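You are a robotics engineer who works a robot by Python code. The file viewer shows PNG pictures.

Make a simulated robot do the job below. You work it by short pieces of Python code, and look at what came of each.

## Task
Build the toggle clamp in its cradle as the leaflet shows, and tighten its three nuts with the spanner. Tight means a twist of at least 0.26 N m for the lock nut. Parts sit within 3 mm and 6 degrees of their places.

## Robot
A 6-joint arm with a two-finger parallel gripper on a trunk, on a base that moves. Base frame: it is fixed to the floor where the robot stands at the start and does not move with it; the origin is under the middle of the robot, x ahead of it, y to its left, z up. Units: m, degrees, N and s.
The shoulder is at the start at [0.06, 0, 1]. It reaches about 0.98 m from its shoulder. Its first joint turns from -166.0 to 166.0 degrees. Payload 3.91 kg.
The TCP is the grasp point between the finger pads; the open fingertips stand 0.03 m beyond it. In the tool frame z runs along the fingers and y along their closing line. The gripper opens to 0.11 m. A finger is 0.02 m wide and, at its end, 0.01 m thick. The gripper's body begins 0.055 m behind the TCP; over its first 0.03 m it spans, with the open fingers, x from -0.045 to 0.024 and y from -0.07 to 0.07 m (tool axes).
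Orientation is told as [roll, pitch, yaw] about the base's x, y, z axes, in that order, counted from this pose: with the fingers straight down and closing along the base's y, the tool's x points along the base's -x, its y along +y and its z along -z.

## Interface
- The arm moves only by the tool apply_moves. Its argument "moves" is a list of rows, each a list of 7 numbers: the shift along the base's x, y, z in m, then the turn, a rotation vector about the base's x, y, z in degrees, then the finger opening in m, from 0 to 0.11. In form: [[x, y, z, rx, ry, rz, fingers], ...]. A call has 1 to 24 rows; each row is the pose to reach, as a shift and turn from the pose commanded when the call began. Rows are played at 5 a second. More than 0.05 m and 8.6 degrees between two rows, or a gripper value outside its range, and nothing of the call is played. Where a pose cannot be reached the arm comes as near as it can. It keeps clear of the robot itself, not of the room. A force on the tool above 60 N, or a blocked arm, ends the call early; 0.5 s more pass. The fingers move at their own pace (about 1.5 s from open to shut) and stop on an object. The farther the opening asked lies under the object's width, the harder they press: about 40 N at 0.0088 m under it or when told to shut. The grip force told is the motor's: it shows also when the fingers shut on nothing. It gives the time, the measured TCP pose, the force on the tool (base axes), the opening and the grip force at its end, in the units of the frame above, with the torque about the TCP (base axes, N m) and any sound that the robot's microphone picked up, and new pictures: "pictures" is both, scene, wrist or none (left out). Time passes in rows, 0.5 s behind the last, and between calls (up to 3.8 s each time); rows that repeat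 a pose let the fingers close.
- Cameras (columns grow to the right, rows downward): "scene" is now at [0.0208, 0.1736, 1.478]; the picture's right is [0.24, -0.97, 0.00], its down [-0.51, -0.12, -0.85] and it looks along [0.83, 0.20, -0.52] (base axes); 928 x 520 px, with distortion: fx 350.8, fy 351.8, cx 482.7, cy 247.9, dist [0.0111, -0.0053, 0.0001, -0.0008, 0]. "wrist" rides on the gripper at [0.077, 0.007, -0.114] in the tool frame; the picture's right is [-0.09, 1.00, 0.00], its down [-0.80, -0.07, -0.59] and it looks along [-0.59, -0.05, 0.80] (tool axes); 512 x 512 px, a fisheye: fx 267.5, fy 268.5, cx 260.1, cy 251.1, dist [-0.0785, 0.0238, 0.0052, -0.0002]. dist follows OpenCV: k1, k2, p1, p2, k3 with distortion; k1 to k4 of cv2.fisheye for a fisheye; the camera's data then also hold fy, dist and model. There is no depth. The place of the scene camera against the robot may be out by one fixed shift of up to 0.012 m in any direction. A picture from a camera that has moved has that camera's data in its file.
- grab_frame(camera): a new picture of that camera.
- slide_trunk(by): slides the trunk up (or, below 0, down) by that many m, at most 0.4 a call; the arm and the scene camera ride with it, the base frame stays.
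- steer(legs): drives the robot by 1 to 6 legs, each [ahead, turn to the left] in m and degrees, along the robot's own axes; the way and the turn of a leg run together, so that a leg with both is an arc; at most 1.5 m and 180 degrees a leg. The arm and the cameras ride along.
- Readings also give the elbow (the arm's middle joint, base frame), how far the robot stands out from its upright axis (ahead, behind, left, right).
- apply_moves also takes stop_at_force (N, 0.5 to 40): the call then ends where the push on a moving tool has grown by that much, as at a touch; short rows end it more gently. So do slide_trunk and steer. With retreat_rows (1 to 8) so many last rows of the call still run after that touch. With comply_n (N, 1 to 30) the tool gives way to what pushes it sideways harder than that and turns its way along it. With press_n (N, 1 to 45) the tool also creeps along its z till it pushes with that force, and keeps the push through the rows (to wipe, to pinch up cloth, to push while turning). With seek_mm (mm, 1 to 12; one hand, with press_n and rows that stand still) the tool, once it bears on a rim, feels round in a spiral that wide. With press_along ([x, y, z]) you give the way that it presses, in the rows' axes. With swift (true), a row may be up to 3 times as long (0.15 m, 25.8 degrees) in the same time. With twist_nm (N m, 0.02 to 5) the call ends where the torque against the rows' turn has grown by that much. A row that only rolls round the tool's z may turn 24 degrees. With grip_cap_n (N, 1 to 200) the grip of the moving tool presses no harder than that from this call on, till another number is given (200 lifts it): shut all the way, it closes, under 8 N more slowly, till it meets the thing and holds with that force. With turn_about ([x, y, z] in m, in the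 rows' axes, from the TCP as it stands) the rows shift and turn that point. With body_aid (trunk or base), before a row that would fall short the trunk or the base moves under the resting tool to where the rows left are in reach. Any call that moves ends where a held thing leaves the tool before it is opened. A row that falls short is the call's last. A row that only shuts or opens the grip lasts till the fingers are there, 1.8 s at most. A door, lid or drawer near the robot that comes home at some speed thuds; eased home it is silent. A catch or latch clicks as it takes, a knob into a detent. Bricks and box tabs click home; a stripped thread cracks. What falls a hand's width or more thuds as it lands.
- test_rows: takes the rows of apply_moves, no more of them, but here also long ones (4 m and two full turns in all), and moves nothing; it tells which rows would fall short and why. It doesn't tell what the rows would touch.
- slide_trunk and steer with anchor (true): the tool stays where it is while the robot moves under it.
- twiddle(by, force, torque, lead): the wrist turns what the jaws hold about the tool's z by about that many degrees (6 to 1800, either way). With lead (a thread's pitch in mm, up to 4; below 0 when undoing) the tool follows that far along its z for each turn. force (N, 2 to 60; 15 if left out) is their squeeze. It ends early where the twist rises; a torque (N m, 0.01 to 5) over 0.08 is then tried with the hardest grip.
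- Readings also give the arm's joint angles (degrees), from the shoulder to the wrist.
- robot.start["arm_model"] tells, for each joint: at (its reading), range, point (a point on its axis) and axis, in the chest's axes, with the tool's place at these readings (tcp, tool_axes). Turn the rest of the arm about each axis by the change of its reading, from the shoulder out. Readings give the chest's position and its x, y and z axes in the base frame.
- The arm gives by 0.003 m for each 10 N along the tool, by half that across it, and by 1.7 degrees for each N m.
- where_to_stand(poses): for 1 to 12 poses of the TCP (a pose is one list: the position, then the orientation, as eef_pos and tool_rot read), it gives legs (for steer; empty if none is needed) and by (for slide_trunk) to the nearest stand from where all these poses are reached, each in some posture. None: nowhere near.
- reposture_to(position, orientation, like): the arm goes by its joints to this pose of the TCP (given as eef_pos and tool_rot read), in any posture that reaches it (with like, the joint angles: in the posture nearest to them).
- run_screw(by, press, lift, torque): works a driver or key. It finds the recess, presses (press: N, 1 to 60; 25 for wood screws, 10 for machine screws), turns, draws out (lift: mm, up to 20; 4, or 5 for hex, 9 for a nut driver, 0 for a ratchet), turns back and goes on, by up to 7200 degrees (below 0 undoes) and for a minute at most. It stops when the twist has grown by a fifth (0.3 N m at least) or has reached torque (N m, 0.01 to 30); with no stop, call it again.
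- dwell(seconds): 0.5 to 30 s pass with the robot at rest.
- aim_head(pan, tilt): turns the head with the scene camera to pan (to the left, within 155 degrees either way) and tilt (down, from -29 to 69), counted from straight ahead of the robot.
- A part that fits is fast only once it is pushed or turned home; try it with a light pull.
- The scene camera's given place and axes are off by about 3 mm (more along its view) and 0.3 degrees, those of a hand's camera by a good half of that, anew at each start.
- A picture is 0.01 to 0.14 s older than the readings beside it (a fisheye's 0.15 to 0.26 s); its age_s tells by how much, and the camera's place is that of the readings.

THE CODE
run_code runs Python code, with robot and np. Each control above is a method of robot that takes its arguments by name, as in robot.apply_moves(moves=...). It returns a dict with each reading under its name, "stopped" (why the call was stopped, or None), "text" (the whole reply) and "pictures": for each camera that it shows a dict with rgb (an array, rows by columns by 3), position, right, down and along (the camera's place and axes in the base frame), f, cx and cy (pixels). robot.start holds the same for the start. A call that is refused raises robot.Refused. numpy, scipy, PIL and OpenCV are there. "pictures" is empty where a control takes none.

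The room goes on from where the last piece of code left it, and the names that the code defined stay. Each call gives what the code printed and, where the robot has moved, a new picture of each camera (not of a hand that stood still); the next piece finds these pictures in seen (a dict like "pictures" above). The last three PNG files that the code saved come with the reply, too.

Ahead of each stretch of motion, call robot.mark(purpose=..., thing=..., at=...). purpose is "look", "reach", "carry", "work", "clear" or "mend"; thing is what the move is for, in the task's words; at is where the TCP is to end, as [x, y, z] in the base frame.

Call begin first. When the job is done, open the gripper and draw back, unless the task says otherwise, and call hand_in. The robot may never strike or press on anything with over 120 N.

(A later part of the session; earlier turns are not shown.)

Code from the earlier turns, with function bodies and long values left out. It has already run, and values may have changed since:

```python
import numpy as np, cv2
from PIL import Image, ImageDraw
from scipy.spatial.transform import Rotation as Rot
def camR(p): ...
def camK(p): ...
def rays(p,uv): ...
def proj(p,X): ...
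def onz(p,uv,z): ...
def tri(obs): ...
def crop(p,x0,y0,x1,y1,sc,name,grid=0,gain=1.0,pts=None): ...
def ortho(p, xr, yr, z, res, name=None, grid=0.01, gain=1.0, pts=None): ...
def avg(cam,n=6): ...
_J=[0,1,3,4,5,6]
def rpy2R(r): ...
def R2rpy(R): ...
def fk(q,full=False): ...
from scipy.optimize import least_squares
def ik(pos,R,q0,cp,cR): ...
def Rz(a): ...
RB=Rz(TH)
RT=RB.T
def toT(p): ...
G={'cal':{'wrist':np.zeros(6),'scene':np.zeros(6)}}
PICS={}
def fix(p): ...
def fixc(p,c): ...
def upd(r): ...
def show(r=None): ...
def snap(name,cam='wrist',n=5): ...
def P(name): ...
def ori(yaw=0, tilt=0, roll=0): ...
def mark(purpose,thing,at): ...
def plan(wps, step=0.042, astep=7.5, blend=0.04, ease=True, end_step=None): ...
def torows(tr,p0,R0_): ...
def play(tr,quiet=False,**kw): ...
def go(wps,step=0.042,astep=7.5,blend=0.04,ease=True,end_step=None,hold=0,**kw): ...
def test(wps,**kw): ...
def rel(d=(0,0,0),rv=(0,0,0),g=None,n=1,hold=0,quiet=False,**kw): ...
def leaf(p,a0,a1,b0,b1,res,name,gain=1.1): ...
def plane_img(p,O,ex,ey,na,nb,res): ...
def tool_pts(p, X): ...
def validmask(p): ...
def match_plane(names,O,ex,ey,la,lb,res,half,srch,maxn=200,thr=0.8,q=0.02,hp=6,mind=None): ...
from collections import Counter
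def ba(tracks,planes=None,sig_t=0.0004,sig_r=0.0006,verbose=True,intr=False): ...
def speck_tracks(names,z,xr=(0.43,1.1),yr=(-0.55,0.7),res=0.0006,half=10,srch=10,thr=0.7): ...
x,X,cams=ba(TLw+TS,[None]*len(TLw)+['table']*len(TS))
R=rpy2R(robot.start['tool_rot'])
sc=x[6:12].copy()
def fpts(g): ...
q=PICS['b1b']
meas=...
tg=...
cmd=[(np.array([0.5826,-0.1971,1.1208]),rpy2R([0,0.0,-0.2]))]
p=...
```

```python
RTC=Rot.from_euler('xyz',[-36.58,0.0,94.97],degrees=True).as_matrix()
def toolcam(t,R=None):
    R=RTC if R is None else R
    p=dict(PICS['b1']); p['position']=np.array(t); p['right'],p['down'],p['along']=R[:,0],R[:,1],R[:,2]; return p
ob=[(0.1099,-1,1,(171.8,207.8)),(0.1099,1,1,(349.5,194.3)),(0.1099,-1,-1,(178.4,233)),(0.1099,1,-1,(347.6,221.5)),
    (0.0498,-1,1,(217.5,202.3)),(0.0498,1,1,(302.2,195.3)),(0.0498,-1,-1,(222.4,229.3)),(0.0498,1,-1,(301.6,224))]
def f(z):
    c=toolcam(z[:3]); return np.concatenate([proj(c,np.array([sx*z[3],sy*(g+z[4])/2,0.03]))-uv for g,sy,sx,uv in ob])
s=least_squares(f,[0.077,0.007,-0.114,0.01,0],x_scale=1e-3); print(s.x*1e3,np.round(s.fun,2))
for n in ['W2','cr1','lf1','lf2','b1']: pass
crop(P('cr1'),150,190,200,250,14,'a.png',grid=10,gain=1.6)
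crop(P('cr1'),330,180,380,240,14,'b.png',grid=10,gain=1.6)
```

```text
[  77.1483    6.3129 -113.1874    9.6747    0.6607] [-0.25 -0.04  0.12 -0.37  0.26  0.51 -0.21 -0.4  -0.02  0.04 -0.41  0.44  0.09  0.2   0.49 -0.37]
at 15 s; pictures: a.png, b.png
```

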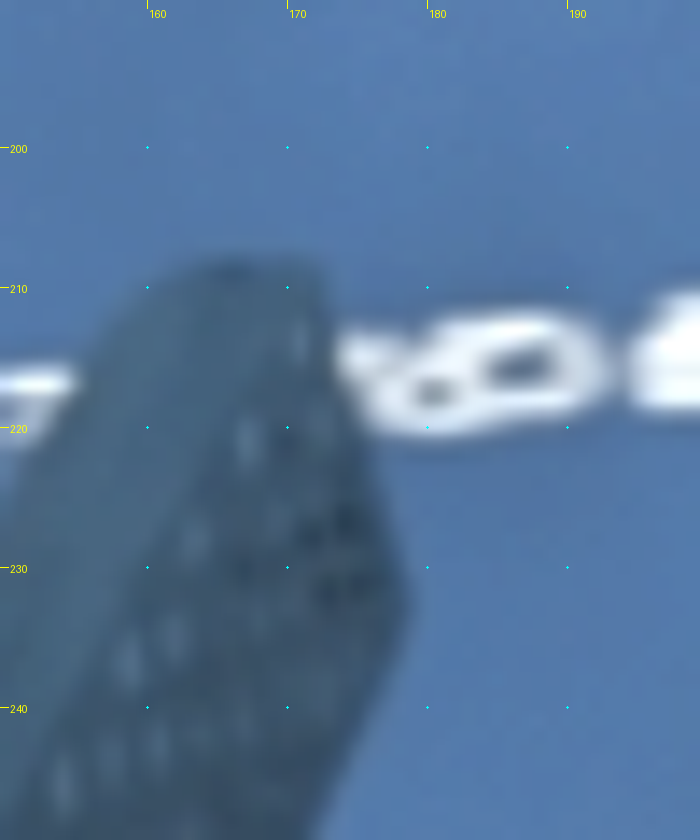

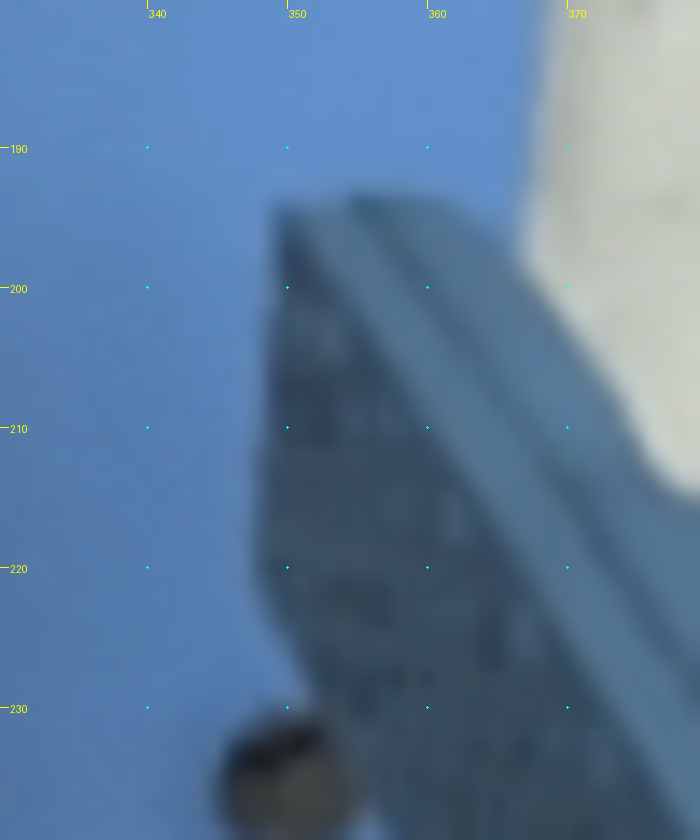

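```python
lib6=r'''
ZT=0.851
RTC=Rot.from_euler('xyz',[-36.58,0.0,94.97],degrees=True).as_matrix(); TTC=np.array([0.07715,0.0063,-0.1132])
REF={}; KEY=[]
def P(name): return REF[name] if name in REF else fix(PICS[name])
def settool(p):
    if p['model']=='fisheye':
        p['tR']=camR(p)@RTC.T; p['tp']=p['position']-p['tR']@TTC
    return p
def moved(p,e):
    q=dict(p); q['position']=p['position']+e[:3]; Rr=Rot.from_rotvec(e[3:6]).as_matrix()
    for k in('right','down','along'): q[k]=Rr@p[k]
    return settool(q)
def plainmask(p):
    if 'plain' not in p:
        a=cv2.GaussianBlur(p['rgb'].astype(np.float32),(0,0),0.8); m=a.mean(2); v=validmask(p)
        ch=(a-m[...,None])/(m[...,None]+10); gs=np.abs(ch).max(2)<0.075
        b=cv2.GaussianBlur(m,(0,0),3); k=np.ones((5,5),np.uint8)
        con=(cv2.dilate(m,k)-cv2.erode(m,k))/(b+10)
        p['plain']=(gs&(con<0.17)&(m>50)&(v>0)).astype(np.uint8)
    return p['plain']
def tab_img(p,X):
    uv=proj(p,X).astype(np.float32); g=cv2.cvtColor(p['rgb'],cv2.COLOR_RGB2GRAY).astype(np.float32)
    im=cv2.remap(np.log(g+10),uv[...,0],uv[...,1],cv2.INTER_CUBIC); m=cv2.remap(plainmask(p),uv[...,0],uv[...,1],cv2.INTER_NEAREST)
    d=X-p['position']; m[(d@p['along'])<0.02]=0; m[-d[...,2]<0.45*np.linalg.norm(d,axis=-1)]=0
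    m[(X[...,0]<0.435)|(X[...,0]>1.10)|(X[...,1]<-0.56)|(X[...,1]>0.70)|((X[...,0]>0.825)&(X[...,1]>0.225))]=0
    m[(X[...,0]>0.475)&(X[...,0]<0.708)&(X[...,1]>-0.042)&(X[...,1]<0.2)]=0
    w=m.astype(np.float32); lo=cv2.GaussianBlur(im*w,(0,0),7)/(cv2.GaussianBlur(w,(0,0),7)+1e-6)
    return cv2.GaussianBlur(im,(0,0),1.2)-lo,m
def peak(C,srch,thr):
    j,l=np.unravel_index(C.argmax(),C.shape)
    if C[j,l]<thr or j in(0,2*srch) or l in (0,2*srch): return None
    W=C[j-1:j+2,l-1:l+2].astype(float); gx=(W[1,2]-W[1,0])/2; gy=(W[2,1]-W[0,1])/2; h=(W[2,2]+W[0,0]-W[0,2]-W[2,0])/4
    H=np.array([[W[1,2]+W[1,0]-2*W[1,1],h],[h,W[2,1]+W[0,1]-2*W[1,1]]])
    if np.linalg.eigvalsh(H)[1]>-0.004: return None
    d=-np.linalg.solve(H,[gx,gy])
    return None if abs(d).max()>1 else np.array([l-srch+d[0],j-srch+d[1]])
def loc(name,keys=None,res=0.0006,half=12,add=True,verbose=True):
    p0=settool(fix(PICS[name])); p=p0; c=p0['position']; keys=keys or [k for k in KEY if k!=name]
    ws=[k for k in keys if P(k)['model']=='fisheye']; ws=sorted(ws,key=lambda k:np.linalg.norm((P(k)['position']-c)[:2])+0.004*ws.index(k))
    ws=[k for k in ws if np.linalg.norm((P(k)['position']-c)[:2])<0.5][:5]
    keys=ws+[k for k in keys if P(k)['model']!='fisheye']
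    a=np.arange(-0.3,0.3,res); A,B=np.meshgrid(c[0]+a,c[1]+a); X=np.stack([A,B,np.full_like(A,ZT)],-1)
    ker=np.ones((2*half+3,)*2,np.uint8); K={}
    for k in keys:
        im,m=tab_img(P(k),X); K[k]=(im,cv2.erode(m,ker))
    e=np.zeros(6); n_in=0; med=0; cnt={}
    for srch in (10,3):
        im,m=tab_img(p,X); m=cv2.erode(m,ker); b=half+srch+1; m[:b]=0; m[-b:]=0; m[:,:b]=0; m[:,-b:]=0
        cs=cv2.goodFeaturesToTrack(im,500,0.001,12,mask=m,blockSize=9); UV=[];XX=[];SG=[];KK=[]
        for x,y in ([] if cs is None else cs.reshape(-1,2).astype(int)):
            T=im[y-half:y+half+1,x-half:x+half+1]; got=0
            for k in keys:
                im2,m2=K[k]; sc=P(k)['model']!='fisheye'
                if not m2[y,x] or got>=2 or (sc and got): continue
                d=peak(cv2.matchTemplate(im2[y-half-srch:y+half+srch+1,x-half-srch:x+half+srch+1],T,cv2.TM_CCOEFF_NORMED),srch,0.62 if sc else 0.72)
                if d is None: continue
                got+=1; UV.append(proj(p,X[y,x])); XX.append(X[y,x]+np.r_[d*res,0]); KK.append(k)
                SG.append(0.0003*(np.linalg.norm(X[y,x]-P(k)['position'])**2+np.linalg.norm(X[y,x]-c)**2)**.5/0.3*(1.5 if sc else 1))
        if len(UV)<8: break
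        UV=np.array(UV);XX=np.array(XX);SG=np.array(SG)
        def f(e):
            r=((onz(moved(p0,e),UV,ZT)-XX)[:,:2]/SG[:,None]).ravel(); r=np.sign(r)*np.sqrt(2*np.log1p(r*r/2))
            return np.r_[r,e[:3]/0.001,e[3:]/0.001]
        if srch>5: e[:2]=np.median(XX-onz(p0,UV,ZT),0)[:2]
        s=least_squares(f,e,x_scale=1e-3); e=s.x; p=moved(p0,e)
        er=np.linalg.norm((onz(p,UV,ZT)-XX)[:,:2],axis=1); n_in=int((er<2*SG).sum()); med=np.median(er); cnt=dict(Counter(KK))
    REF[name]=p
    if add and n_in>=25 and name not in KEY: KEY.append(name)
    if verbose: print('loc',name,'in',n_in,cnt,'med %.2fmm'%(med*1e3),'d',np.round(e[:3]*1e3,2),np.round(np.degrees(e[3:]),2),'tcp',np.round(p['tp']*1e3,2),np.round(R2rpy(p['tR']),2))
    return p
def upd(r):
    if 'eef_pos' in r:
        G['r']=r; G['mp']=RT@np.array(r['eef_pos']); G['mR']=RT@rpy2R(r['tool_rot']); G['q']=np.array(r['joint angles'])
        G['F']=RT@np.array(r['force']); G['M']=RT@np.array(r['torque']); G['gap']=r['finger_gap']
        G['cp']=RT@np.array(r['chest position']); G['cR']=RT@np.array(r['chest axes']).T
        G['Fm']=RT@np.array(r['mean force']) if 'mean force' in r else None
    return r
def show(r=None):
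    r=r or G['r']
    std=('t:','eef_pos','tool_rot','force:','torque:','finger_gap','finger_force','joint angles','elbow','trunk travel','robot x','stands out','chest','head pan','joints allow','mean force')
    ex=[l for l in r['text'].split('\n') if not l.startswith(std)]
    print('t=%.1f p=%s read=%s rpy=%s F=%s%s M=%s gap=%.4f gf=%.1f q=%s zc=%.4f'%(r['t'],np.round(G['p']*1000,1),np.round(G['mp']*1000,1),np.round(R2rpy(G['mR']),1),np.round(G['F'] if G['Fm'] is None else G['Fm'],1),'' if G['Fm'] is None else 'm',np.round(G['M'],2),r['finger_gap'],r['finger_force'],np.round(G['q'][_J]).astype(int),G['cp'][2]),'STOP:'+str(r['stopped']) if r['stopped'] else '',ex if ex else '')
def from_read():
    G['p']=G['mp']+G['off']; G['R']=G['offR']@G['mR']
def look(name,n=6,setp=True,**kw):
    snap(name,'wrist',n); p=loc(name,**kw)
    if setp:
        print('   pic-est',np.round((p['tp']-G['p'])*1e3,2),np.round(Rot.from_matrix(p['tR']@G['R'].T).as_rotvec(degrees=True),2),'pic-read',np.round((p['tp']-G['mp'])*1e3,2))
        G['p']=p['tp'].copy(); G['R']=p['tR'].copy(); G['off']=G['p']-G['mp']; G['offR']=G['R']@G['mR'].T
    return p
_plan0=plan
def plan(wps,step=0.042,astep=7.5,blend=0.04,ease=True,end_step=None):
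    tr=_plan0(wps,step,astep,blend,ease,end_step)
    # the opening of a leg is ordered at once, from the start of that leg
    gs=[G['g']]
    for w in wps: gs.append(w[2] if len(w)>2 and w[2] is not None else gs[-1])
    g0=G['g']; G['g']=0.; idx=_plan0([(w[0],w[1] if len(w)>1 else None,float(i+1)) for i,w in enumerate(wps)],step,astep,blend,ease,end_step); G['g']=g0
    return [(p,R,gs[min(len(wps),int(np.ceil(i[2]-1e-9)))]) for (p,R,g),i in zip(tr,idx)]
def play(tr,quiet=False,**kw):
    for k in ('press_along','turn_about'):
        if k in kw: kw[k]=[float(x) for x in RB@np.array(kw[k],float)]
    n=len(tr); k=int(np.ceil(n/24)); sz=int(np.ceil(n/k))
    for i in range(0,n,sz):
        ch=tr[i:i+sz]; r=upd(robot.apply_moves(moves=torows(ch,G['p'],G['R']),**kw)); G['g']=ch[-1][2]
        if r['stopped'] or any(k in kw for k in('press_n','comply_n','turn_about')): from_read()
        else: G['p'],G['R']=ch[-1][0].copy(),ch[-1][1].copy()
        if r['stopped']: break
    if not quiet: show(r)
    return r
def rel(d=(0,0,0),rv=(0,0,0),g=None,n=1,hold=0,**kw):
    g=G['g'] if g is None else g; d=np.array(d,float); rv=np.array(rv,float)
    tr=[(G['p']+d*i/n,Rot.from_rotvec(rv*i/n,degrees=True).as_matrix()@G['R'],g) for i in range(1,n+1)]
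    return play(tr+[tr[-1]]*hold,**kw)
'''
open('lib6.py','w').write(lib6); exec(lib6)
for n in ['cr1','b1','W2','s4']:
    REF[n]=settool(cams[n]); KEY.append(n)
upd(G['r'])
p=look('b1c')
ortho(p,(0.67,0.79),(0.35,0.50),ZT+0.004,0.00012,'a.png',grid=0.01,gain=1.2)
ortho(P('cr1'),(0.475,0.62),(0.04,0.20),0.871,0.00012,'b.png',grid=0.01,gain=1.2)
```

```text
loc b1c in 577 {'b1': 497, 'cr1': 93} med 0.19mm d [0.13 0.16 0.4 ] [-0.04 -0.03 -0.11] tcp [723.55 401.02 969.98] [  0.25  -0.23 -42.11]
   pic-est [-2.37 -2.26  3.98] [-0.04 -0.26 -0.01] pic-read [-2.37 -2.26  3.98]
at 15 s; pictures: a.png, b.png
```

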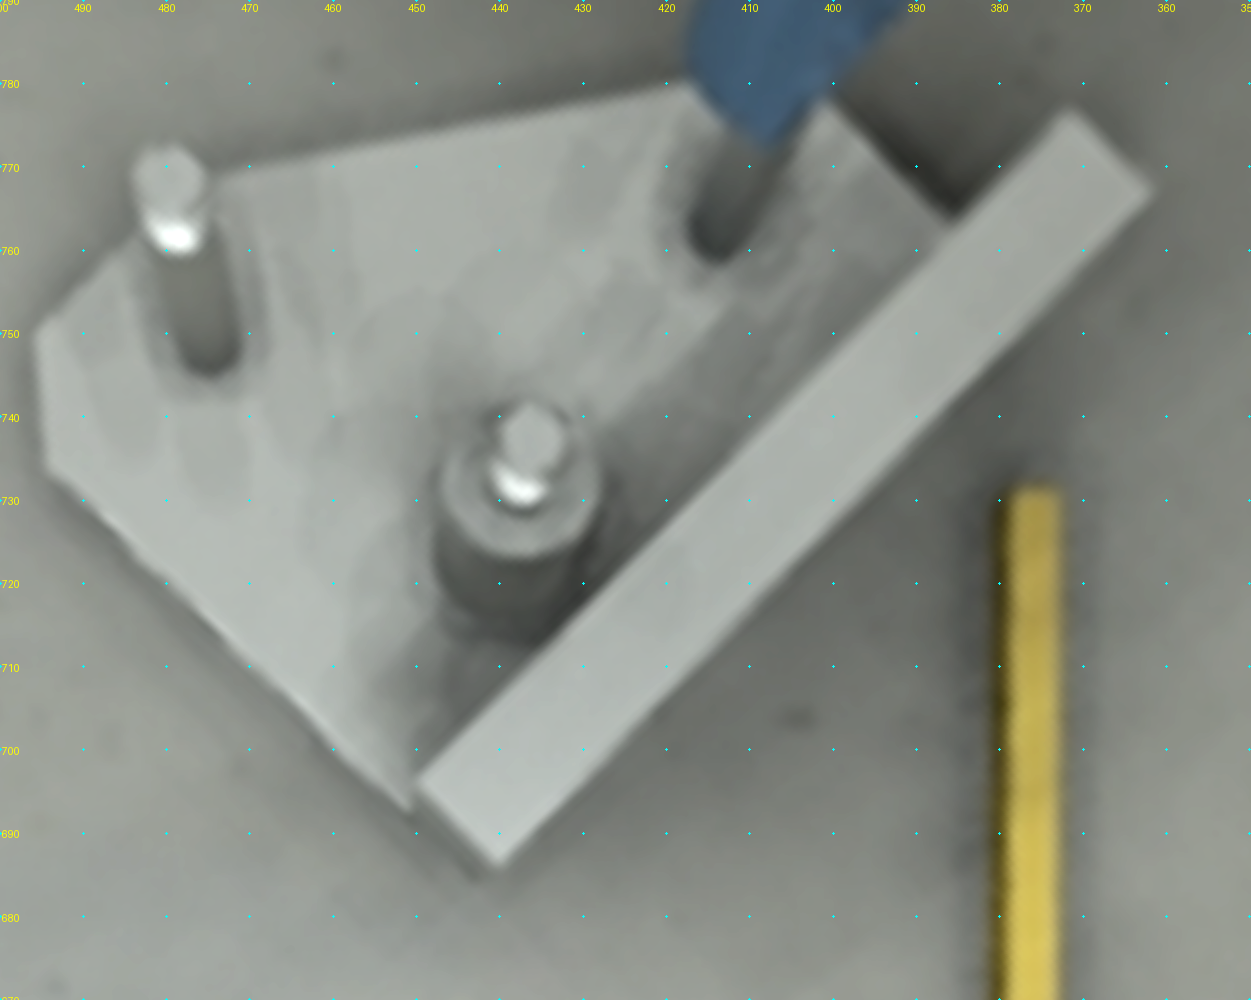

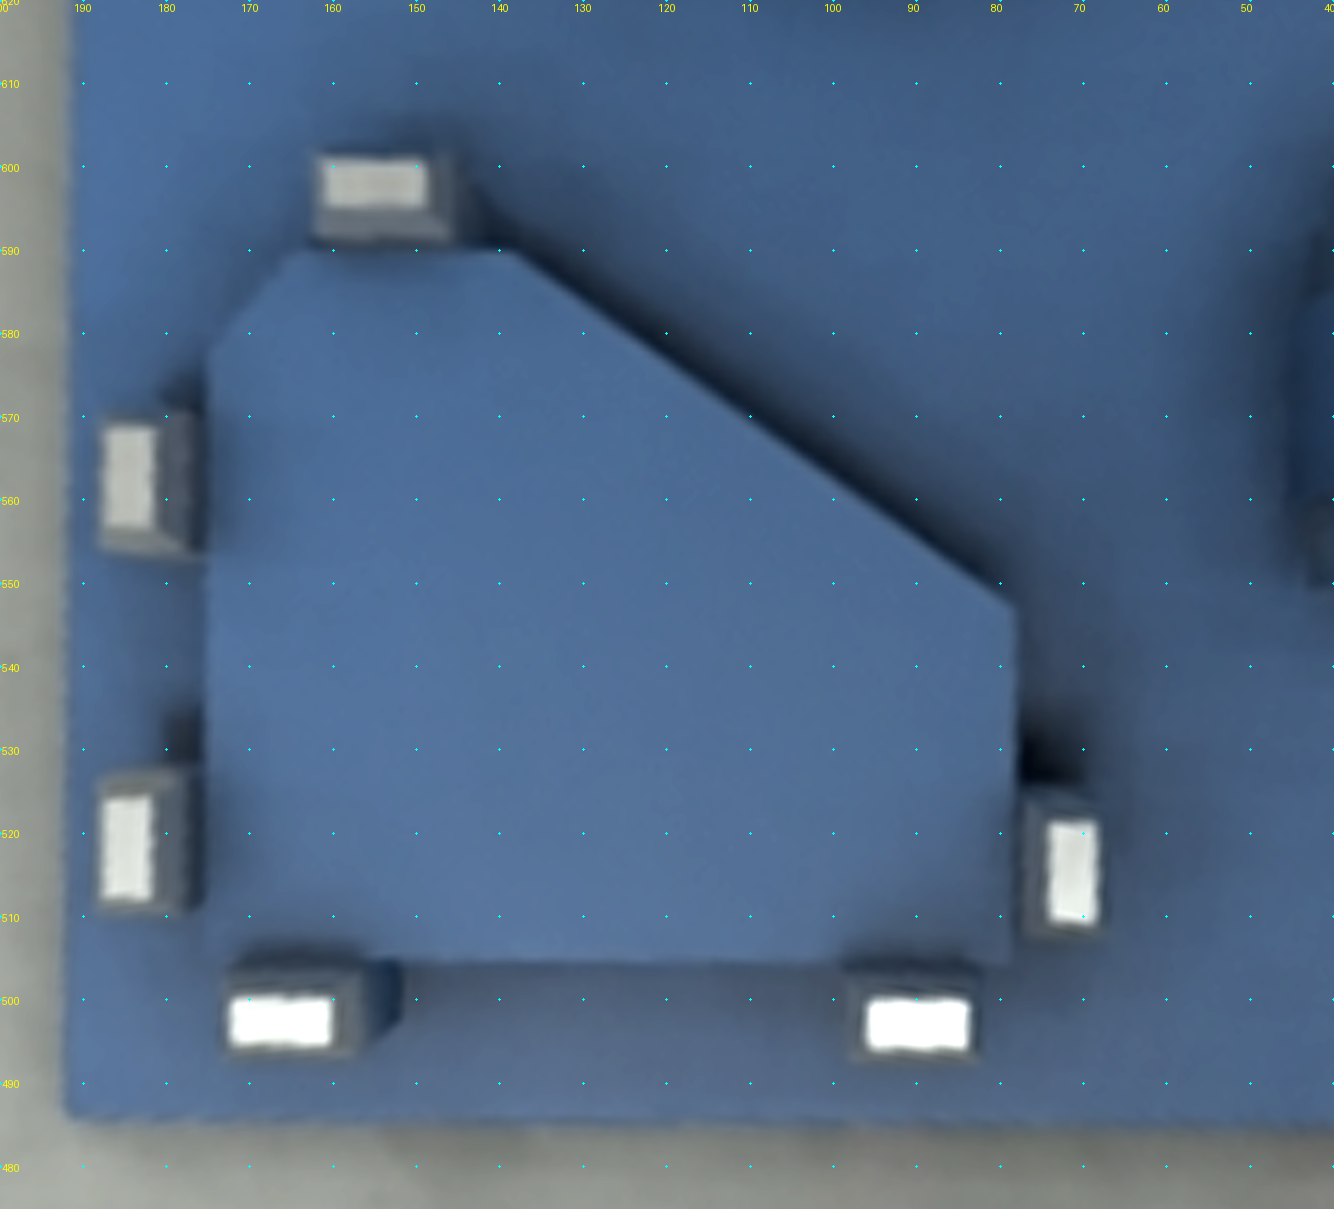

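```python
crop(P('W2'),360,70,490,212,8,'a.png',grid=10,gain=1.3)
crop(P('s4'),420,228,560,345,9,'b.png',grid=10,gain=1.6) if False else crop(P('S2'),420,228,560,345,9,'b.png',grid=10,gain=1.6)
crop(P('cr1'),140,20,380,260,5,'c.png',grid=10,gain=1.3)
REF['S2']=cams['S2']; REF['S0']=cams['S0']
```

```text
at 15 s; pictures: a.png, b.png, c.png
```

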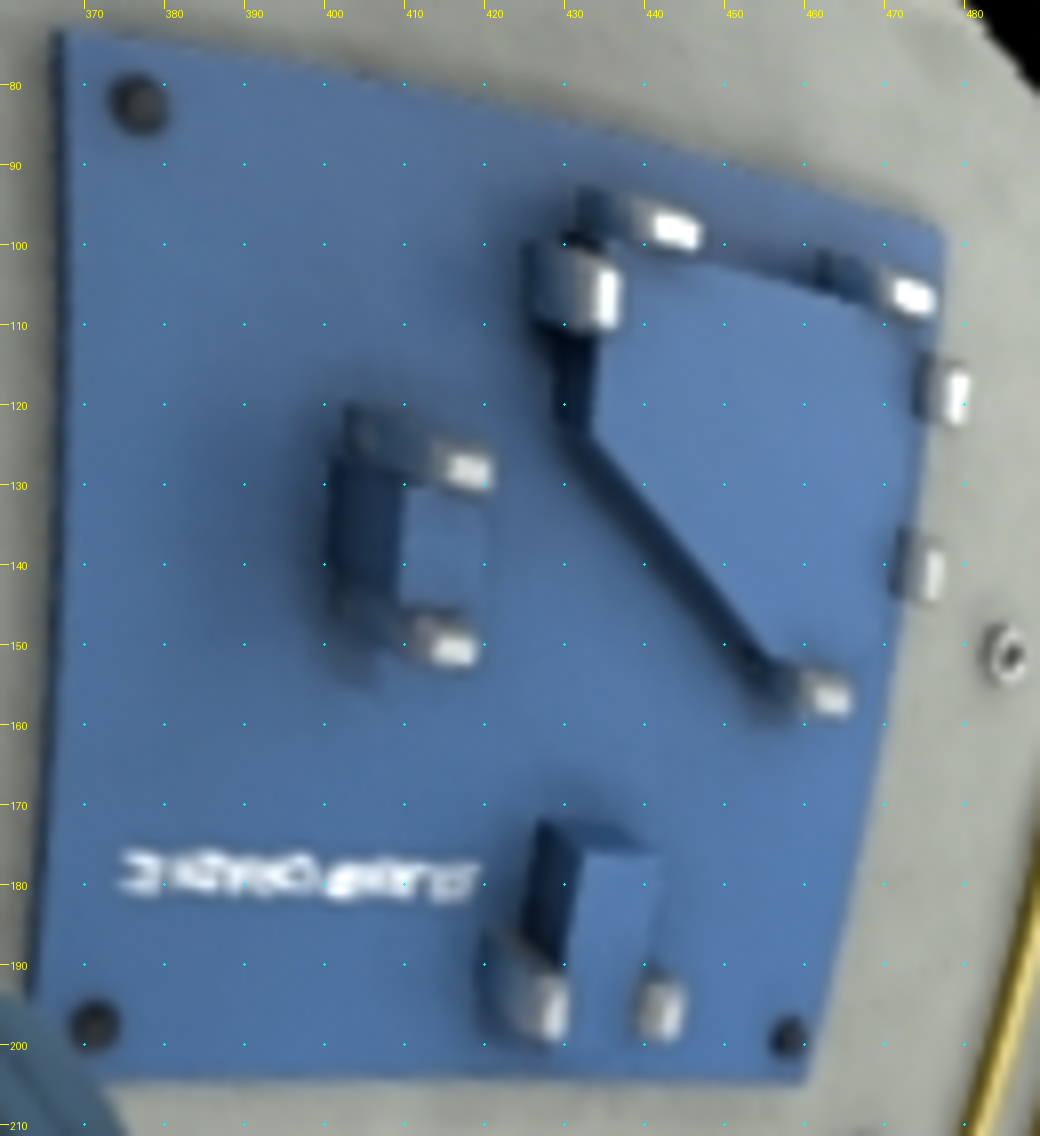

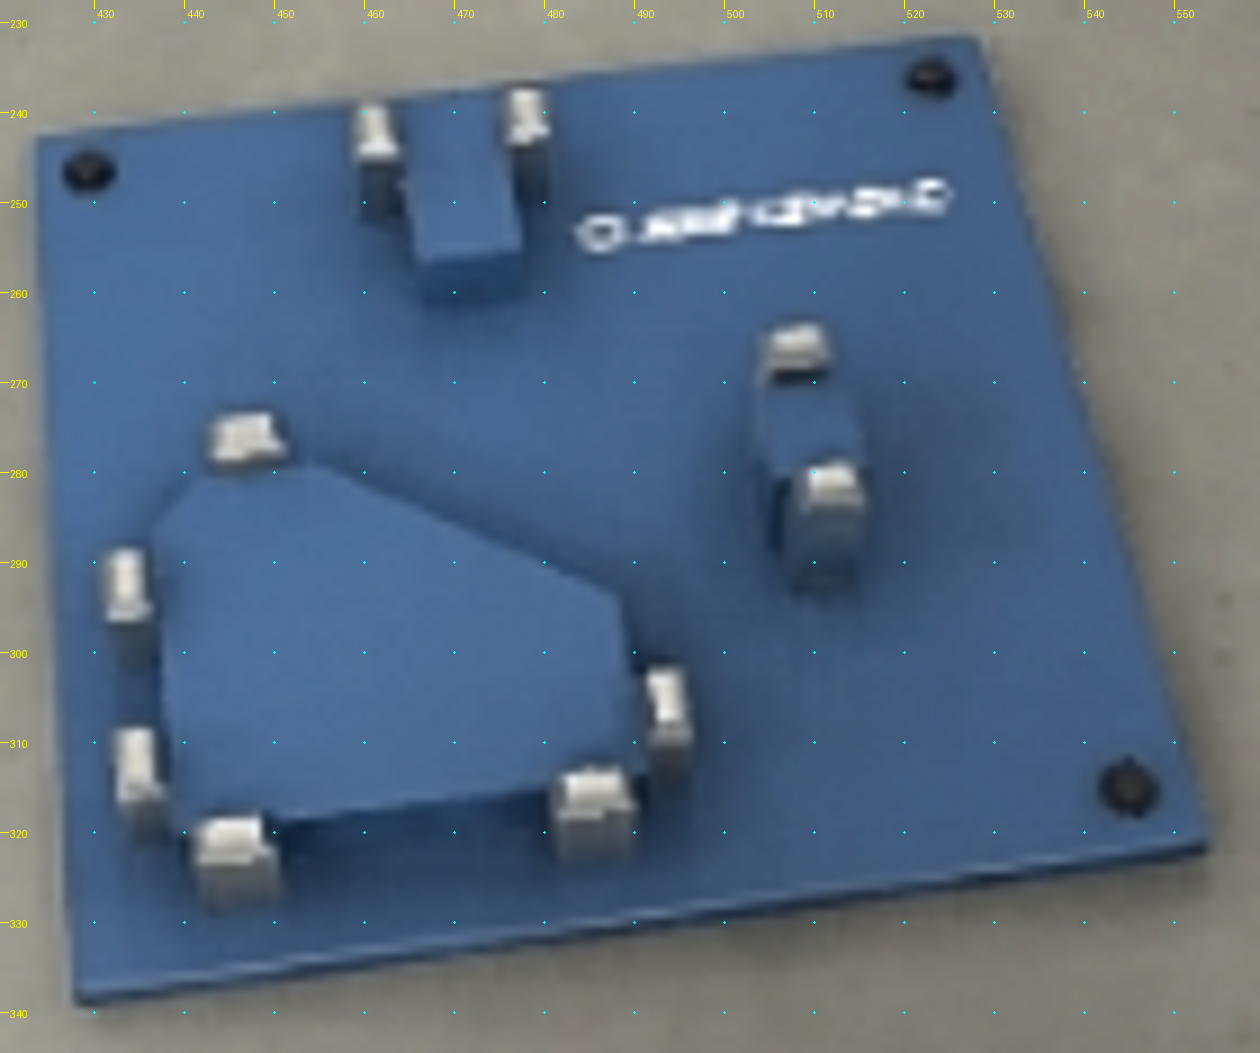

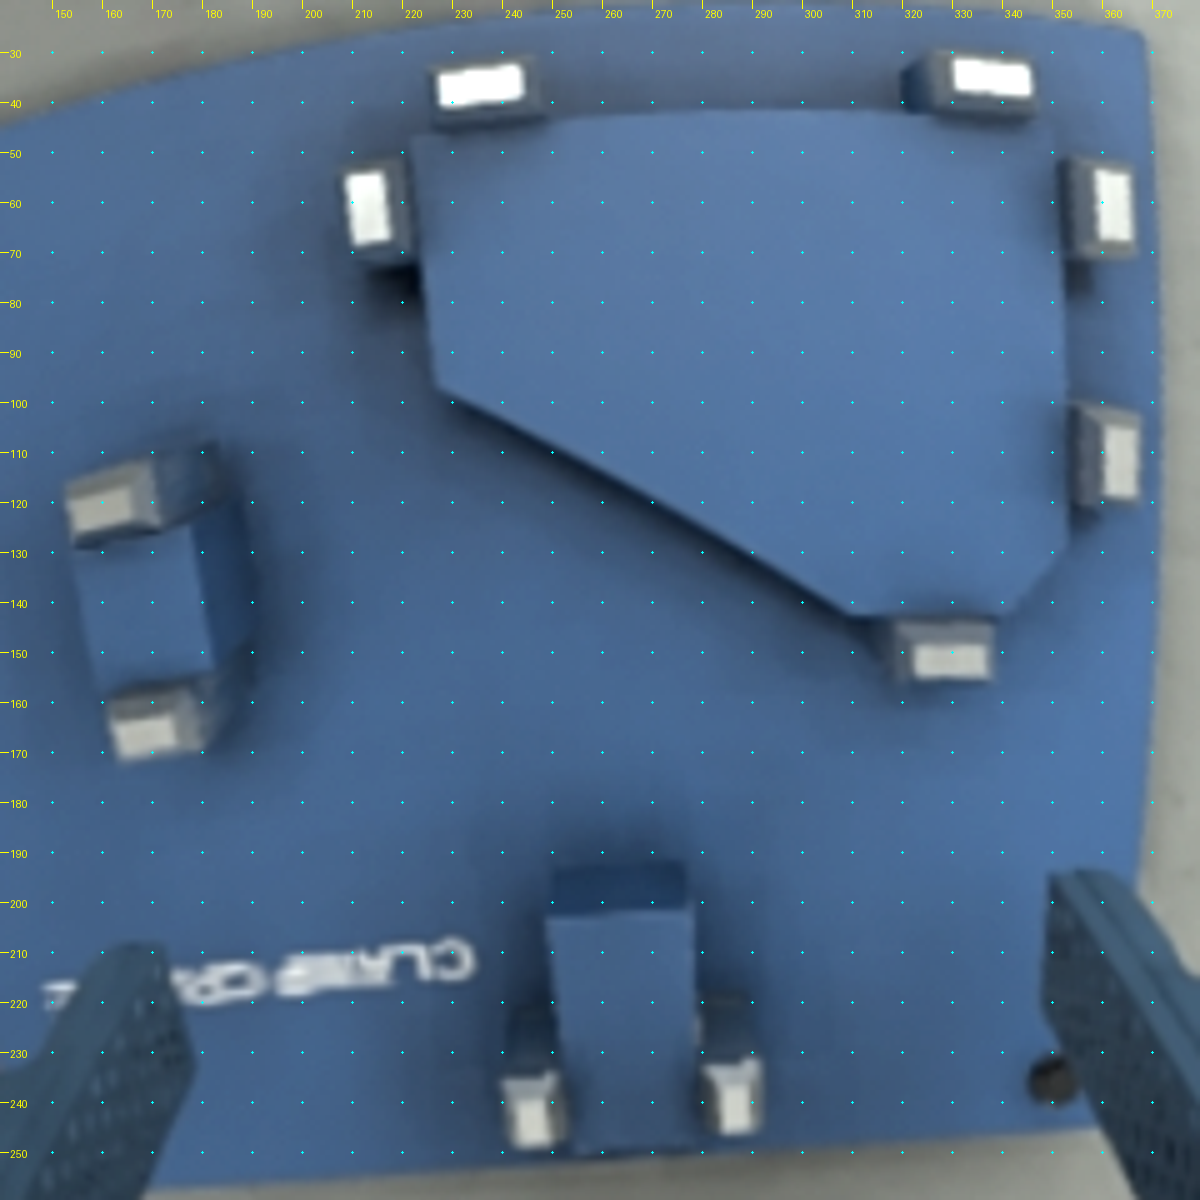

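```python
c1,w2,s2,b1=P('cr1'),P('W2'),P('S2'),P('b1c')
def T3(n,*o):
    X,e=tri(list(o)); print(n,np.round(X*1e3,1),[list(map(float,k)) for k in e]); return X
POSTS=[T3('post fr',(c1,(235.8,36.8)),(w2,(444,98.4))),T3('post fl',(c1,(338,35)),(w2,(473.6,106.6))),T3('post r',(c1,(213,61)),(w2,(435.2,106.8))),
T3('post l1',(c1,(362.3,60.5)),(w2,(479.2,119))),T3('post l2',(c1,(363.7,112)),(w2,(476.3,141.2))),T3('post far',(c1,(329.7,151.5)),(w2,(463.3,157))),
T3('arm near',(c1,(160,121.5)),(w2,(418.2,128.4))),T3('arm far',(c1,(168.7,166.7)),(w2,(416.3,150.8))),
T3('h r',(c1,(246,243.8)),(w2,(428.7,196.5))),T3('h l',(c1,(286.5,241)),(w2,(443.2,196.3)))]
T3('nest c',(c1,(226.7,96.7)),(w2,(433.5,123.5)),(s2,(488.3,293.6)))
T3('nest c2',(c1,(310,142.3)),(w2,(456,151.5)))
T3('hrest',(c1,(248.8,202.7)),(w2,(432.5,175.7)),(s2,(477.6,254.8)))
T3('armrest',(c1,(154,129)),(w2,(409.7,130.3)))
T3('plate c',(c1,(98.7,62)),(w2,(367.7,73.3)),(s2,(553.7,321)))
T3('screw',(c1,(111.5,68.7)),(w2,(377,82.5)),(s2,(545,315)))
s4=P('s4')
FL=[T3('fl',(s4,(336.3,226)),(b1,(264.5,223.4))),T3('fl',(s4,(298.8,255)),(b1,(259,109.2))),T3('fl',(s4,(295,252.3)),(b1,(276.3,108.8))),T3('fl',(s4,(332.7,223.3)),(b1,(279.4,223)))]
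```

```text
post fr [499.9  90.9 883.9] [[-0.0, 0.0], [0.0, -0.0]]
post fl [500.1 162.6 883.4] [[-0.0, 0.1], [0.0, -0.0]]
post r [516.9  73.3 883.8] [[-0.0, 0.2], [0.0, -0.1]]
post l1 [519.3 179.6 884.3] [[0.0, -0.1], [-0.0, 0.1]]
post l2 [561.  179.5 884.1] [[0.0, -0.4], [-0.0, 0.2]]
post far [594.6 152.3 882.2] [[-0.0, -0.1], [0.0, 0.0]]
arm near [554.7  32.6 897.6] [[0.0, 0.2], [0.0, -0.1]]
arm far [590.1  32.4 897.8] [[0.0, 0.0], [-0.0, -0.0]]
h r [671.2  79.8 887.3] [[0.0, 0.0], [-0.0, -0.0]]
h l [670.6 114.8 887.5] [[-0.2, -0.6], [0.1, 0.3]]
nest c [546.   78.7 873. ] [[0.2, -1.0], [-0.5, -0.3], [-0.3, -0.6]]
nest c2 [588.6 138.3 874.5] [[-0.0, -0.2], [0.0, 0.1]]
hrest [635.7  86.4 878.1] [[0.6, -1.0], [-0.3, -0.3], [0.0, -0.7]]
armrest [560.6  22.9 888.4] [[0.1, 0.6], [0.0, -0.3]]
plate c [480.9 -34.2 856.9] [[0.7, -0.8], [-0.3, -0.1], [0.1, -0.5]]
screw [493.8 -20.5 859.3] [[0.5, -0.5], [-0.3, -0.3], [-0.0, -0.5]]
fl [752.3 374.7 882.4] [[0.5, -1.2], [-0.7, -3.2]]
fl [683.9 442.5 878.1] [[0.3, -0.2], [0.1, -0.7]]
fl [693.1 451.8 877. ] [[0.3, -0.2], [0.1, -0.9]]
fl [761.9 383.5 881.7] [[0.5, -1.2], [-0.7, -3.1]]
at 15 s; pictures: none, as the robot has not moved
```

```python
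T3('fl',(c1,(473.5,279)),(b1,(264.5,223.4)))
T3('fl',(c1,(474.8,283)),(b1,(279.4,223)))
T3('stud',(c1,(503.2,236)),(s4,(308.7,254.3)))
T3('nut',(c1,(413,135.5)),(b1,(77,200.5)),(s4,(402.2,294.3)))
for z in (0.884,0.889):
    F=onz(b1,[(264.5,223.4),(259,109.2),(276.3,108.8),(279.4,223)],z); print(z,F*1e3,np.linalg.norm(F[0]-F[1]),np.linalg.norm(F[1]-F[2]),np.degrees(np.arctan2(*(F[0]-F[1])[1::-1])),proj(s4,F),proj(c1,F))
a=ortho(s4,(0.55,0.85),(0.2,0.55),ZT,0.0005,None,grid=0.05,gain=1.3); b=ortho(b1,(0.55,0.85),(0.2,0.55),ZT,0.0005,None,grid=0.05)
Image.fromarray(np.hstack([np.array(a),np.array(b)])).save('a.png')
```

```text
fl [752.  375.7 888.9] [[-0.0, 0.2], [-0.1, -0.3]]
fl [761.1 384.5 888.6] [[-0.0, 0.1], [-0.1, -0.2]]
stud [692.6 428.4 870.9] [[-0.3, -2.2], [-0.3, -1.5]]
nut [581.7 243.  852.7] [[-2.0, -1.7], [-0.4, -1.3], [-0.6, -1.5]]
0.884 [[754.3083 373.5107 884.    ]
 [683.8775 442.4891 884.    ]
 [692.7754 451.4046 884.    ]
 [763.4803 382.6193 884.    ]] 0.09858258987234277 0.012595965810753406 -44.40310709236221 [[337.2614 223.5151]
 [297.8587 253.0589]
 [294.03   250.0605]
 [333.3721 220.806 ]] [[470.2075 278.2815]
 [515.3369 233.4356]
 [516.1606 238.4775]
 [471.8356 282.3469]]
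0.889 [[752.1861 375.6186 889.    ]
 [683.5258 442.8631 889.    ]
 [692.2    451.5544 889.    ]
 [761.1275 384.4982 889.    ]] 0.09610444474233484 0.01227933149051405 -44.40310709236222 [[335.3735 222.7747]
 [296.5992 251.6974]
 [292.8516 248.765 ]
 [331.5652 220.1186]] [[473.39   279.352 ]
 [517.6472 235.2665]
 [518.3808 240.1816]
 [474.893  283.3208]]
at 15 s; pictures: a.png
```

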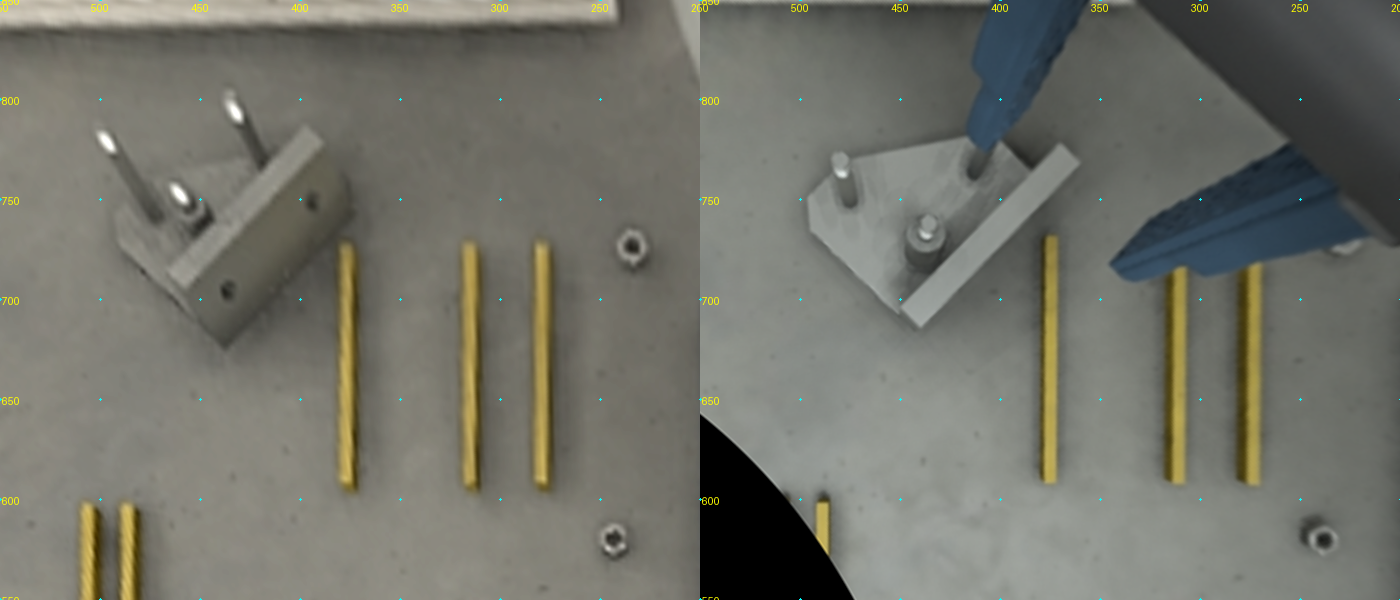

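```python
KEY.remove('s4')
F=onz(b1,[(264.5,223.4),(259,109.2),(276.3,108.8),(279.4,223)],0.889)
d=np.array([np.cos(np.radians(-44.4)),np.sin(np.radians(-44.4)),0]); nn=np.array([-d[1],d[0],0])
g=F.mean(0)+0.006*d; g[2]=0.895; print(g)
mark("reach","the clamp's base",g)
go([(g+[0,0,0.045],ori(-44.4),0.030),(g,None)],step=0.025,blend=0.015,end_step=0.005,hold=1)
p=look('b2',add=False)
crop(p,150,60,430,290,5,'a.png',grid=20,gain=1.15,pts=proj(p,F))
```

```text
[0.7265 0.4094 0.895 ]
t=17.0 p=[726.5 409.4 895. ] read=[728.1 408.7 891.1] rpy=[ -0.2   0.2 -44.4] F=[ 0.8 -0.5 -1. ] M=[ 0.04 -0.01 -0.02] gap=0.0298 gf=0.1 q=[-41  42  82   0  56  85] zc=1.0004  
loc b2 in 639 {'b1': 348, 'b1c': 355, 'cr1': 9} med 0.27mm d [-1.04 -1.91  3.55] [-0.11 -0.04 -0.12] tcp [726.51 407.96 897.78] [ -0.22   0.24 -44.29]
   pic-est [-0.03 -1.48  2.78] [0.01 0.33 0.11] pic-read [-1.6  -0.71  6.68]
at 17 s; pictures: scene, wrist, a.png
```

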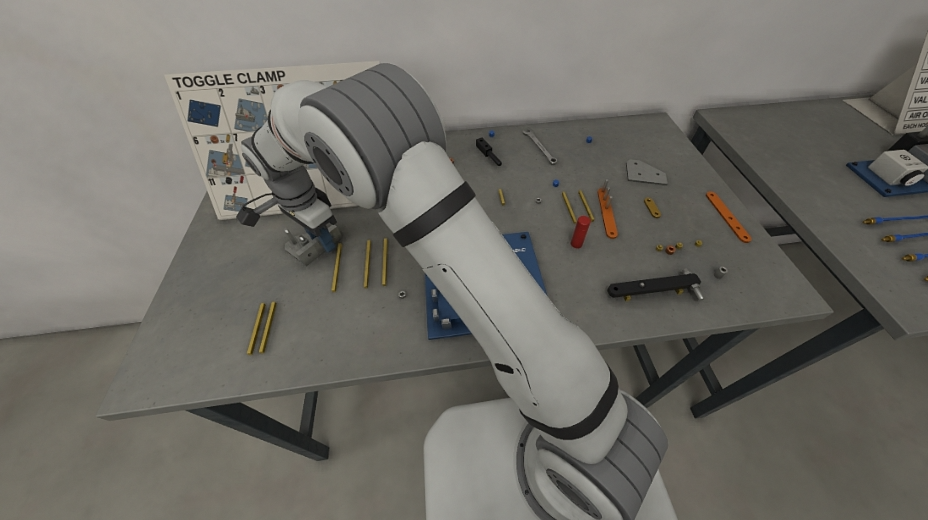

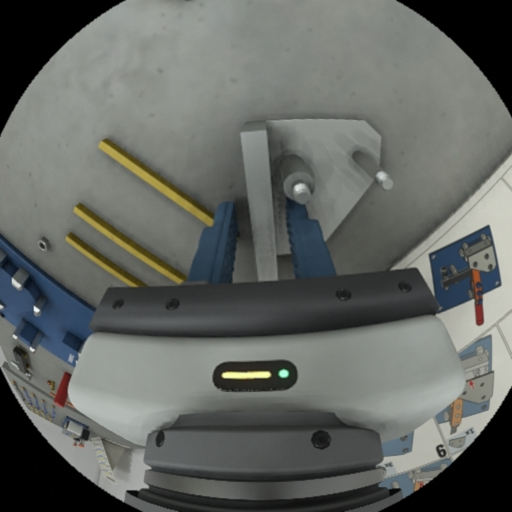

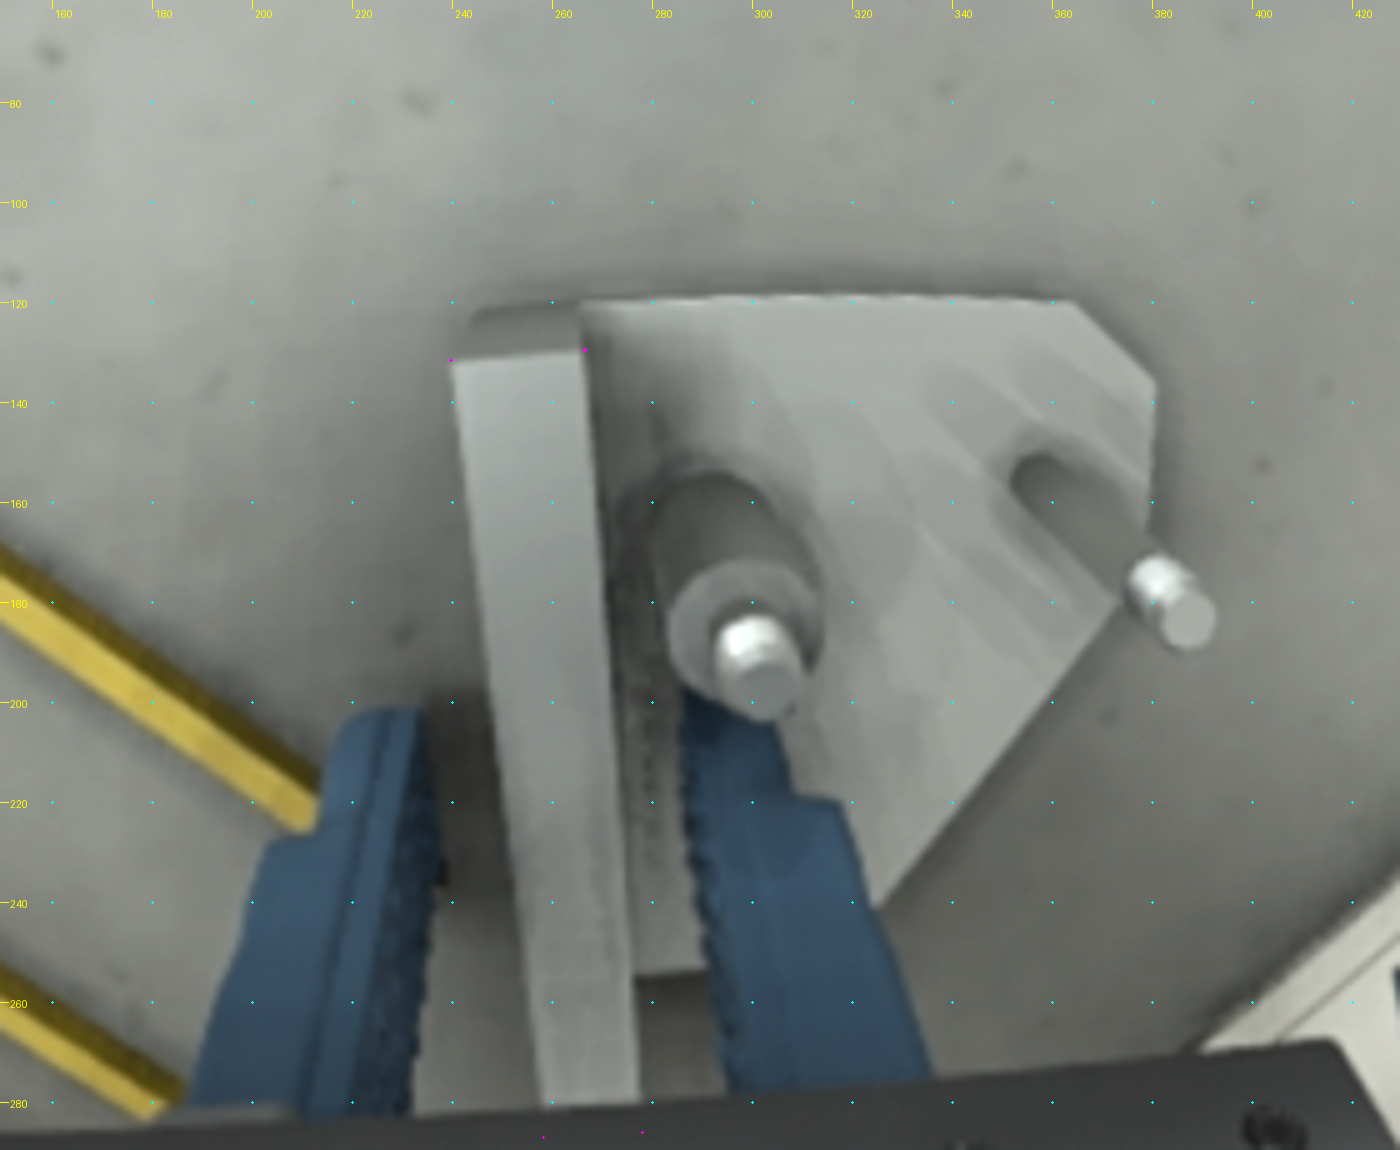

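```python
rel(g=0.0,hold=2)
p=look('b3',add=False)
crop(p,150,60,430,290,5,'a.png',grid=20,gain=1.15,pts=proj(p,F))
for n in ['b1c','b2','b3']: print(n,PICS[n]['position']*1e3,P(n)['position']*1e3)
```

```text
t=18.1 p=[726.5 408.  897.8] read=[728.4 408.8 890.9] rpy=[ -0.1   0.2 -44.4] F=[0.1 0.  0.4]m M=[ 0.36 -0.06  0.02] gap=0.0120 gf=40.2 q=[-41  42  82   0  56  85] zc=1.0003  
loc b3 in 627 {'b1': 344, 'b1c': 345, 'cr1': 13} med 0.27mm d [-0.34 -1.79  0.87] [ 0.03 -0.04 -0.15] tcp [727.07 407.66 895.06] [ -0.07   0.26 -44.3 ]
   pic-est [ 0.56 -0.3  -2.72] [ 0.12 -0.09 -0.01] pic-read [-1.28 -1.14  4.16]
b1c [ 671.7118  457.1122 1079.9   ] [ 669.8852  457.3648 1082.904 ]
b2 [ 679.2884  468.0614 1005.1   ] [ 676.328   466.3165 1011.274 ]
b3 [ 678.9859  467.4223 1005.1   ] [ 676.7237  465.7898 1008.5973]
at 18 s; pictures: scene, wrist, a.png
```

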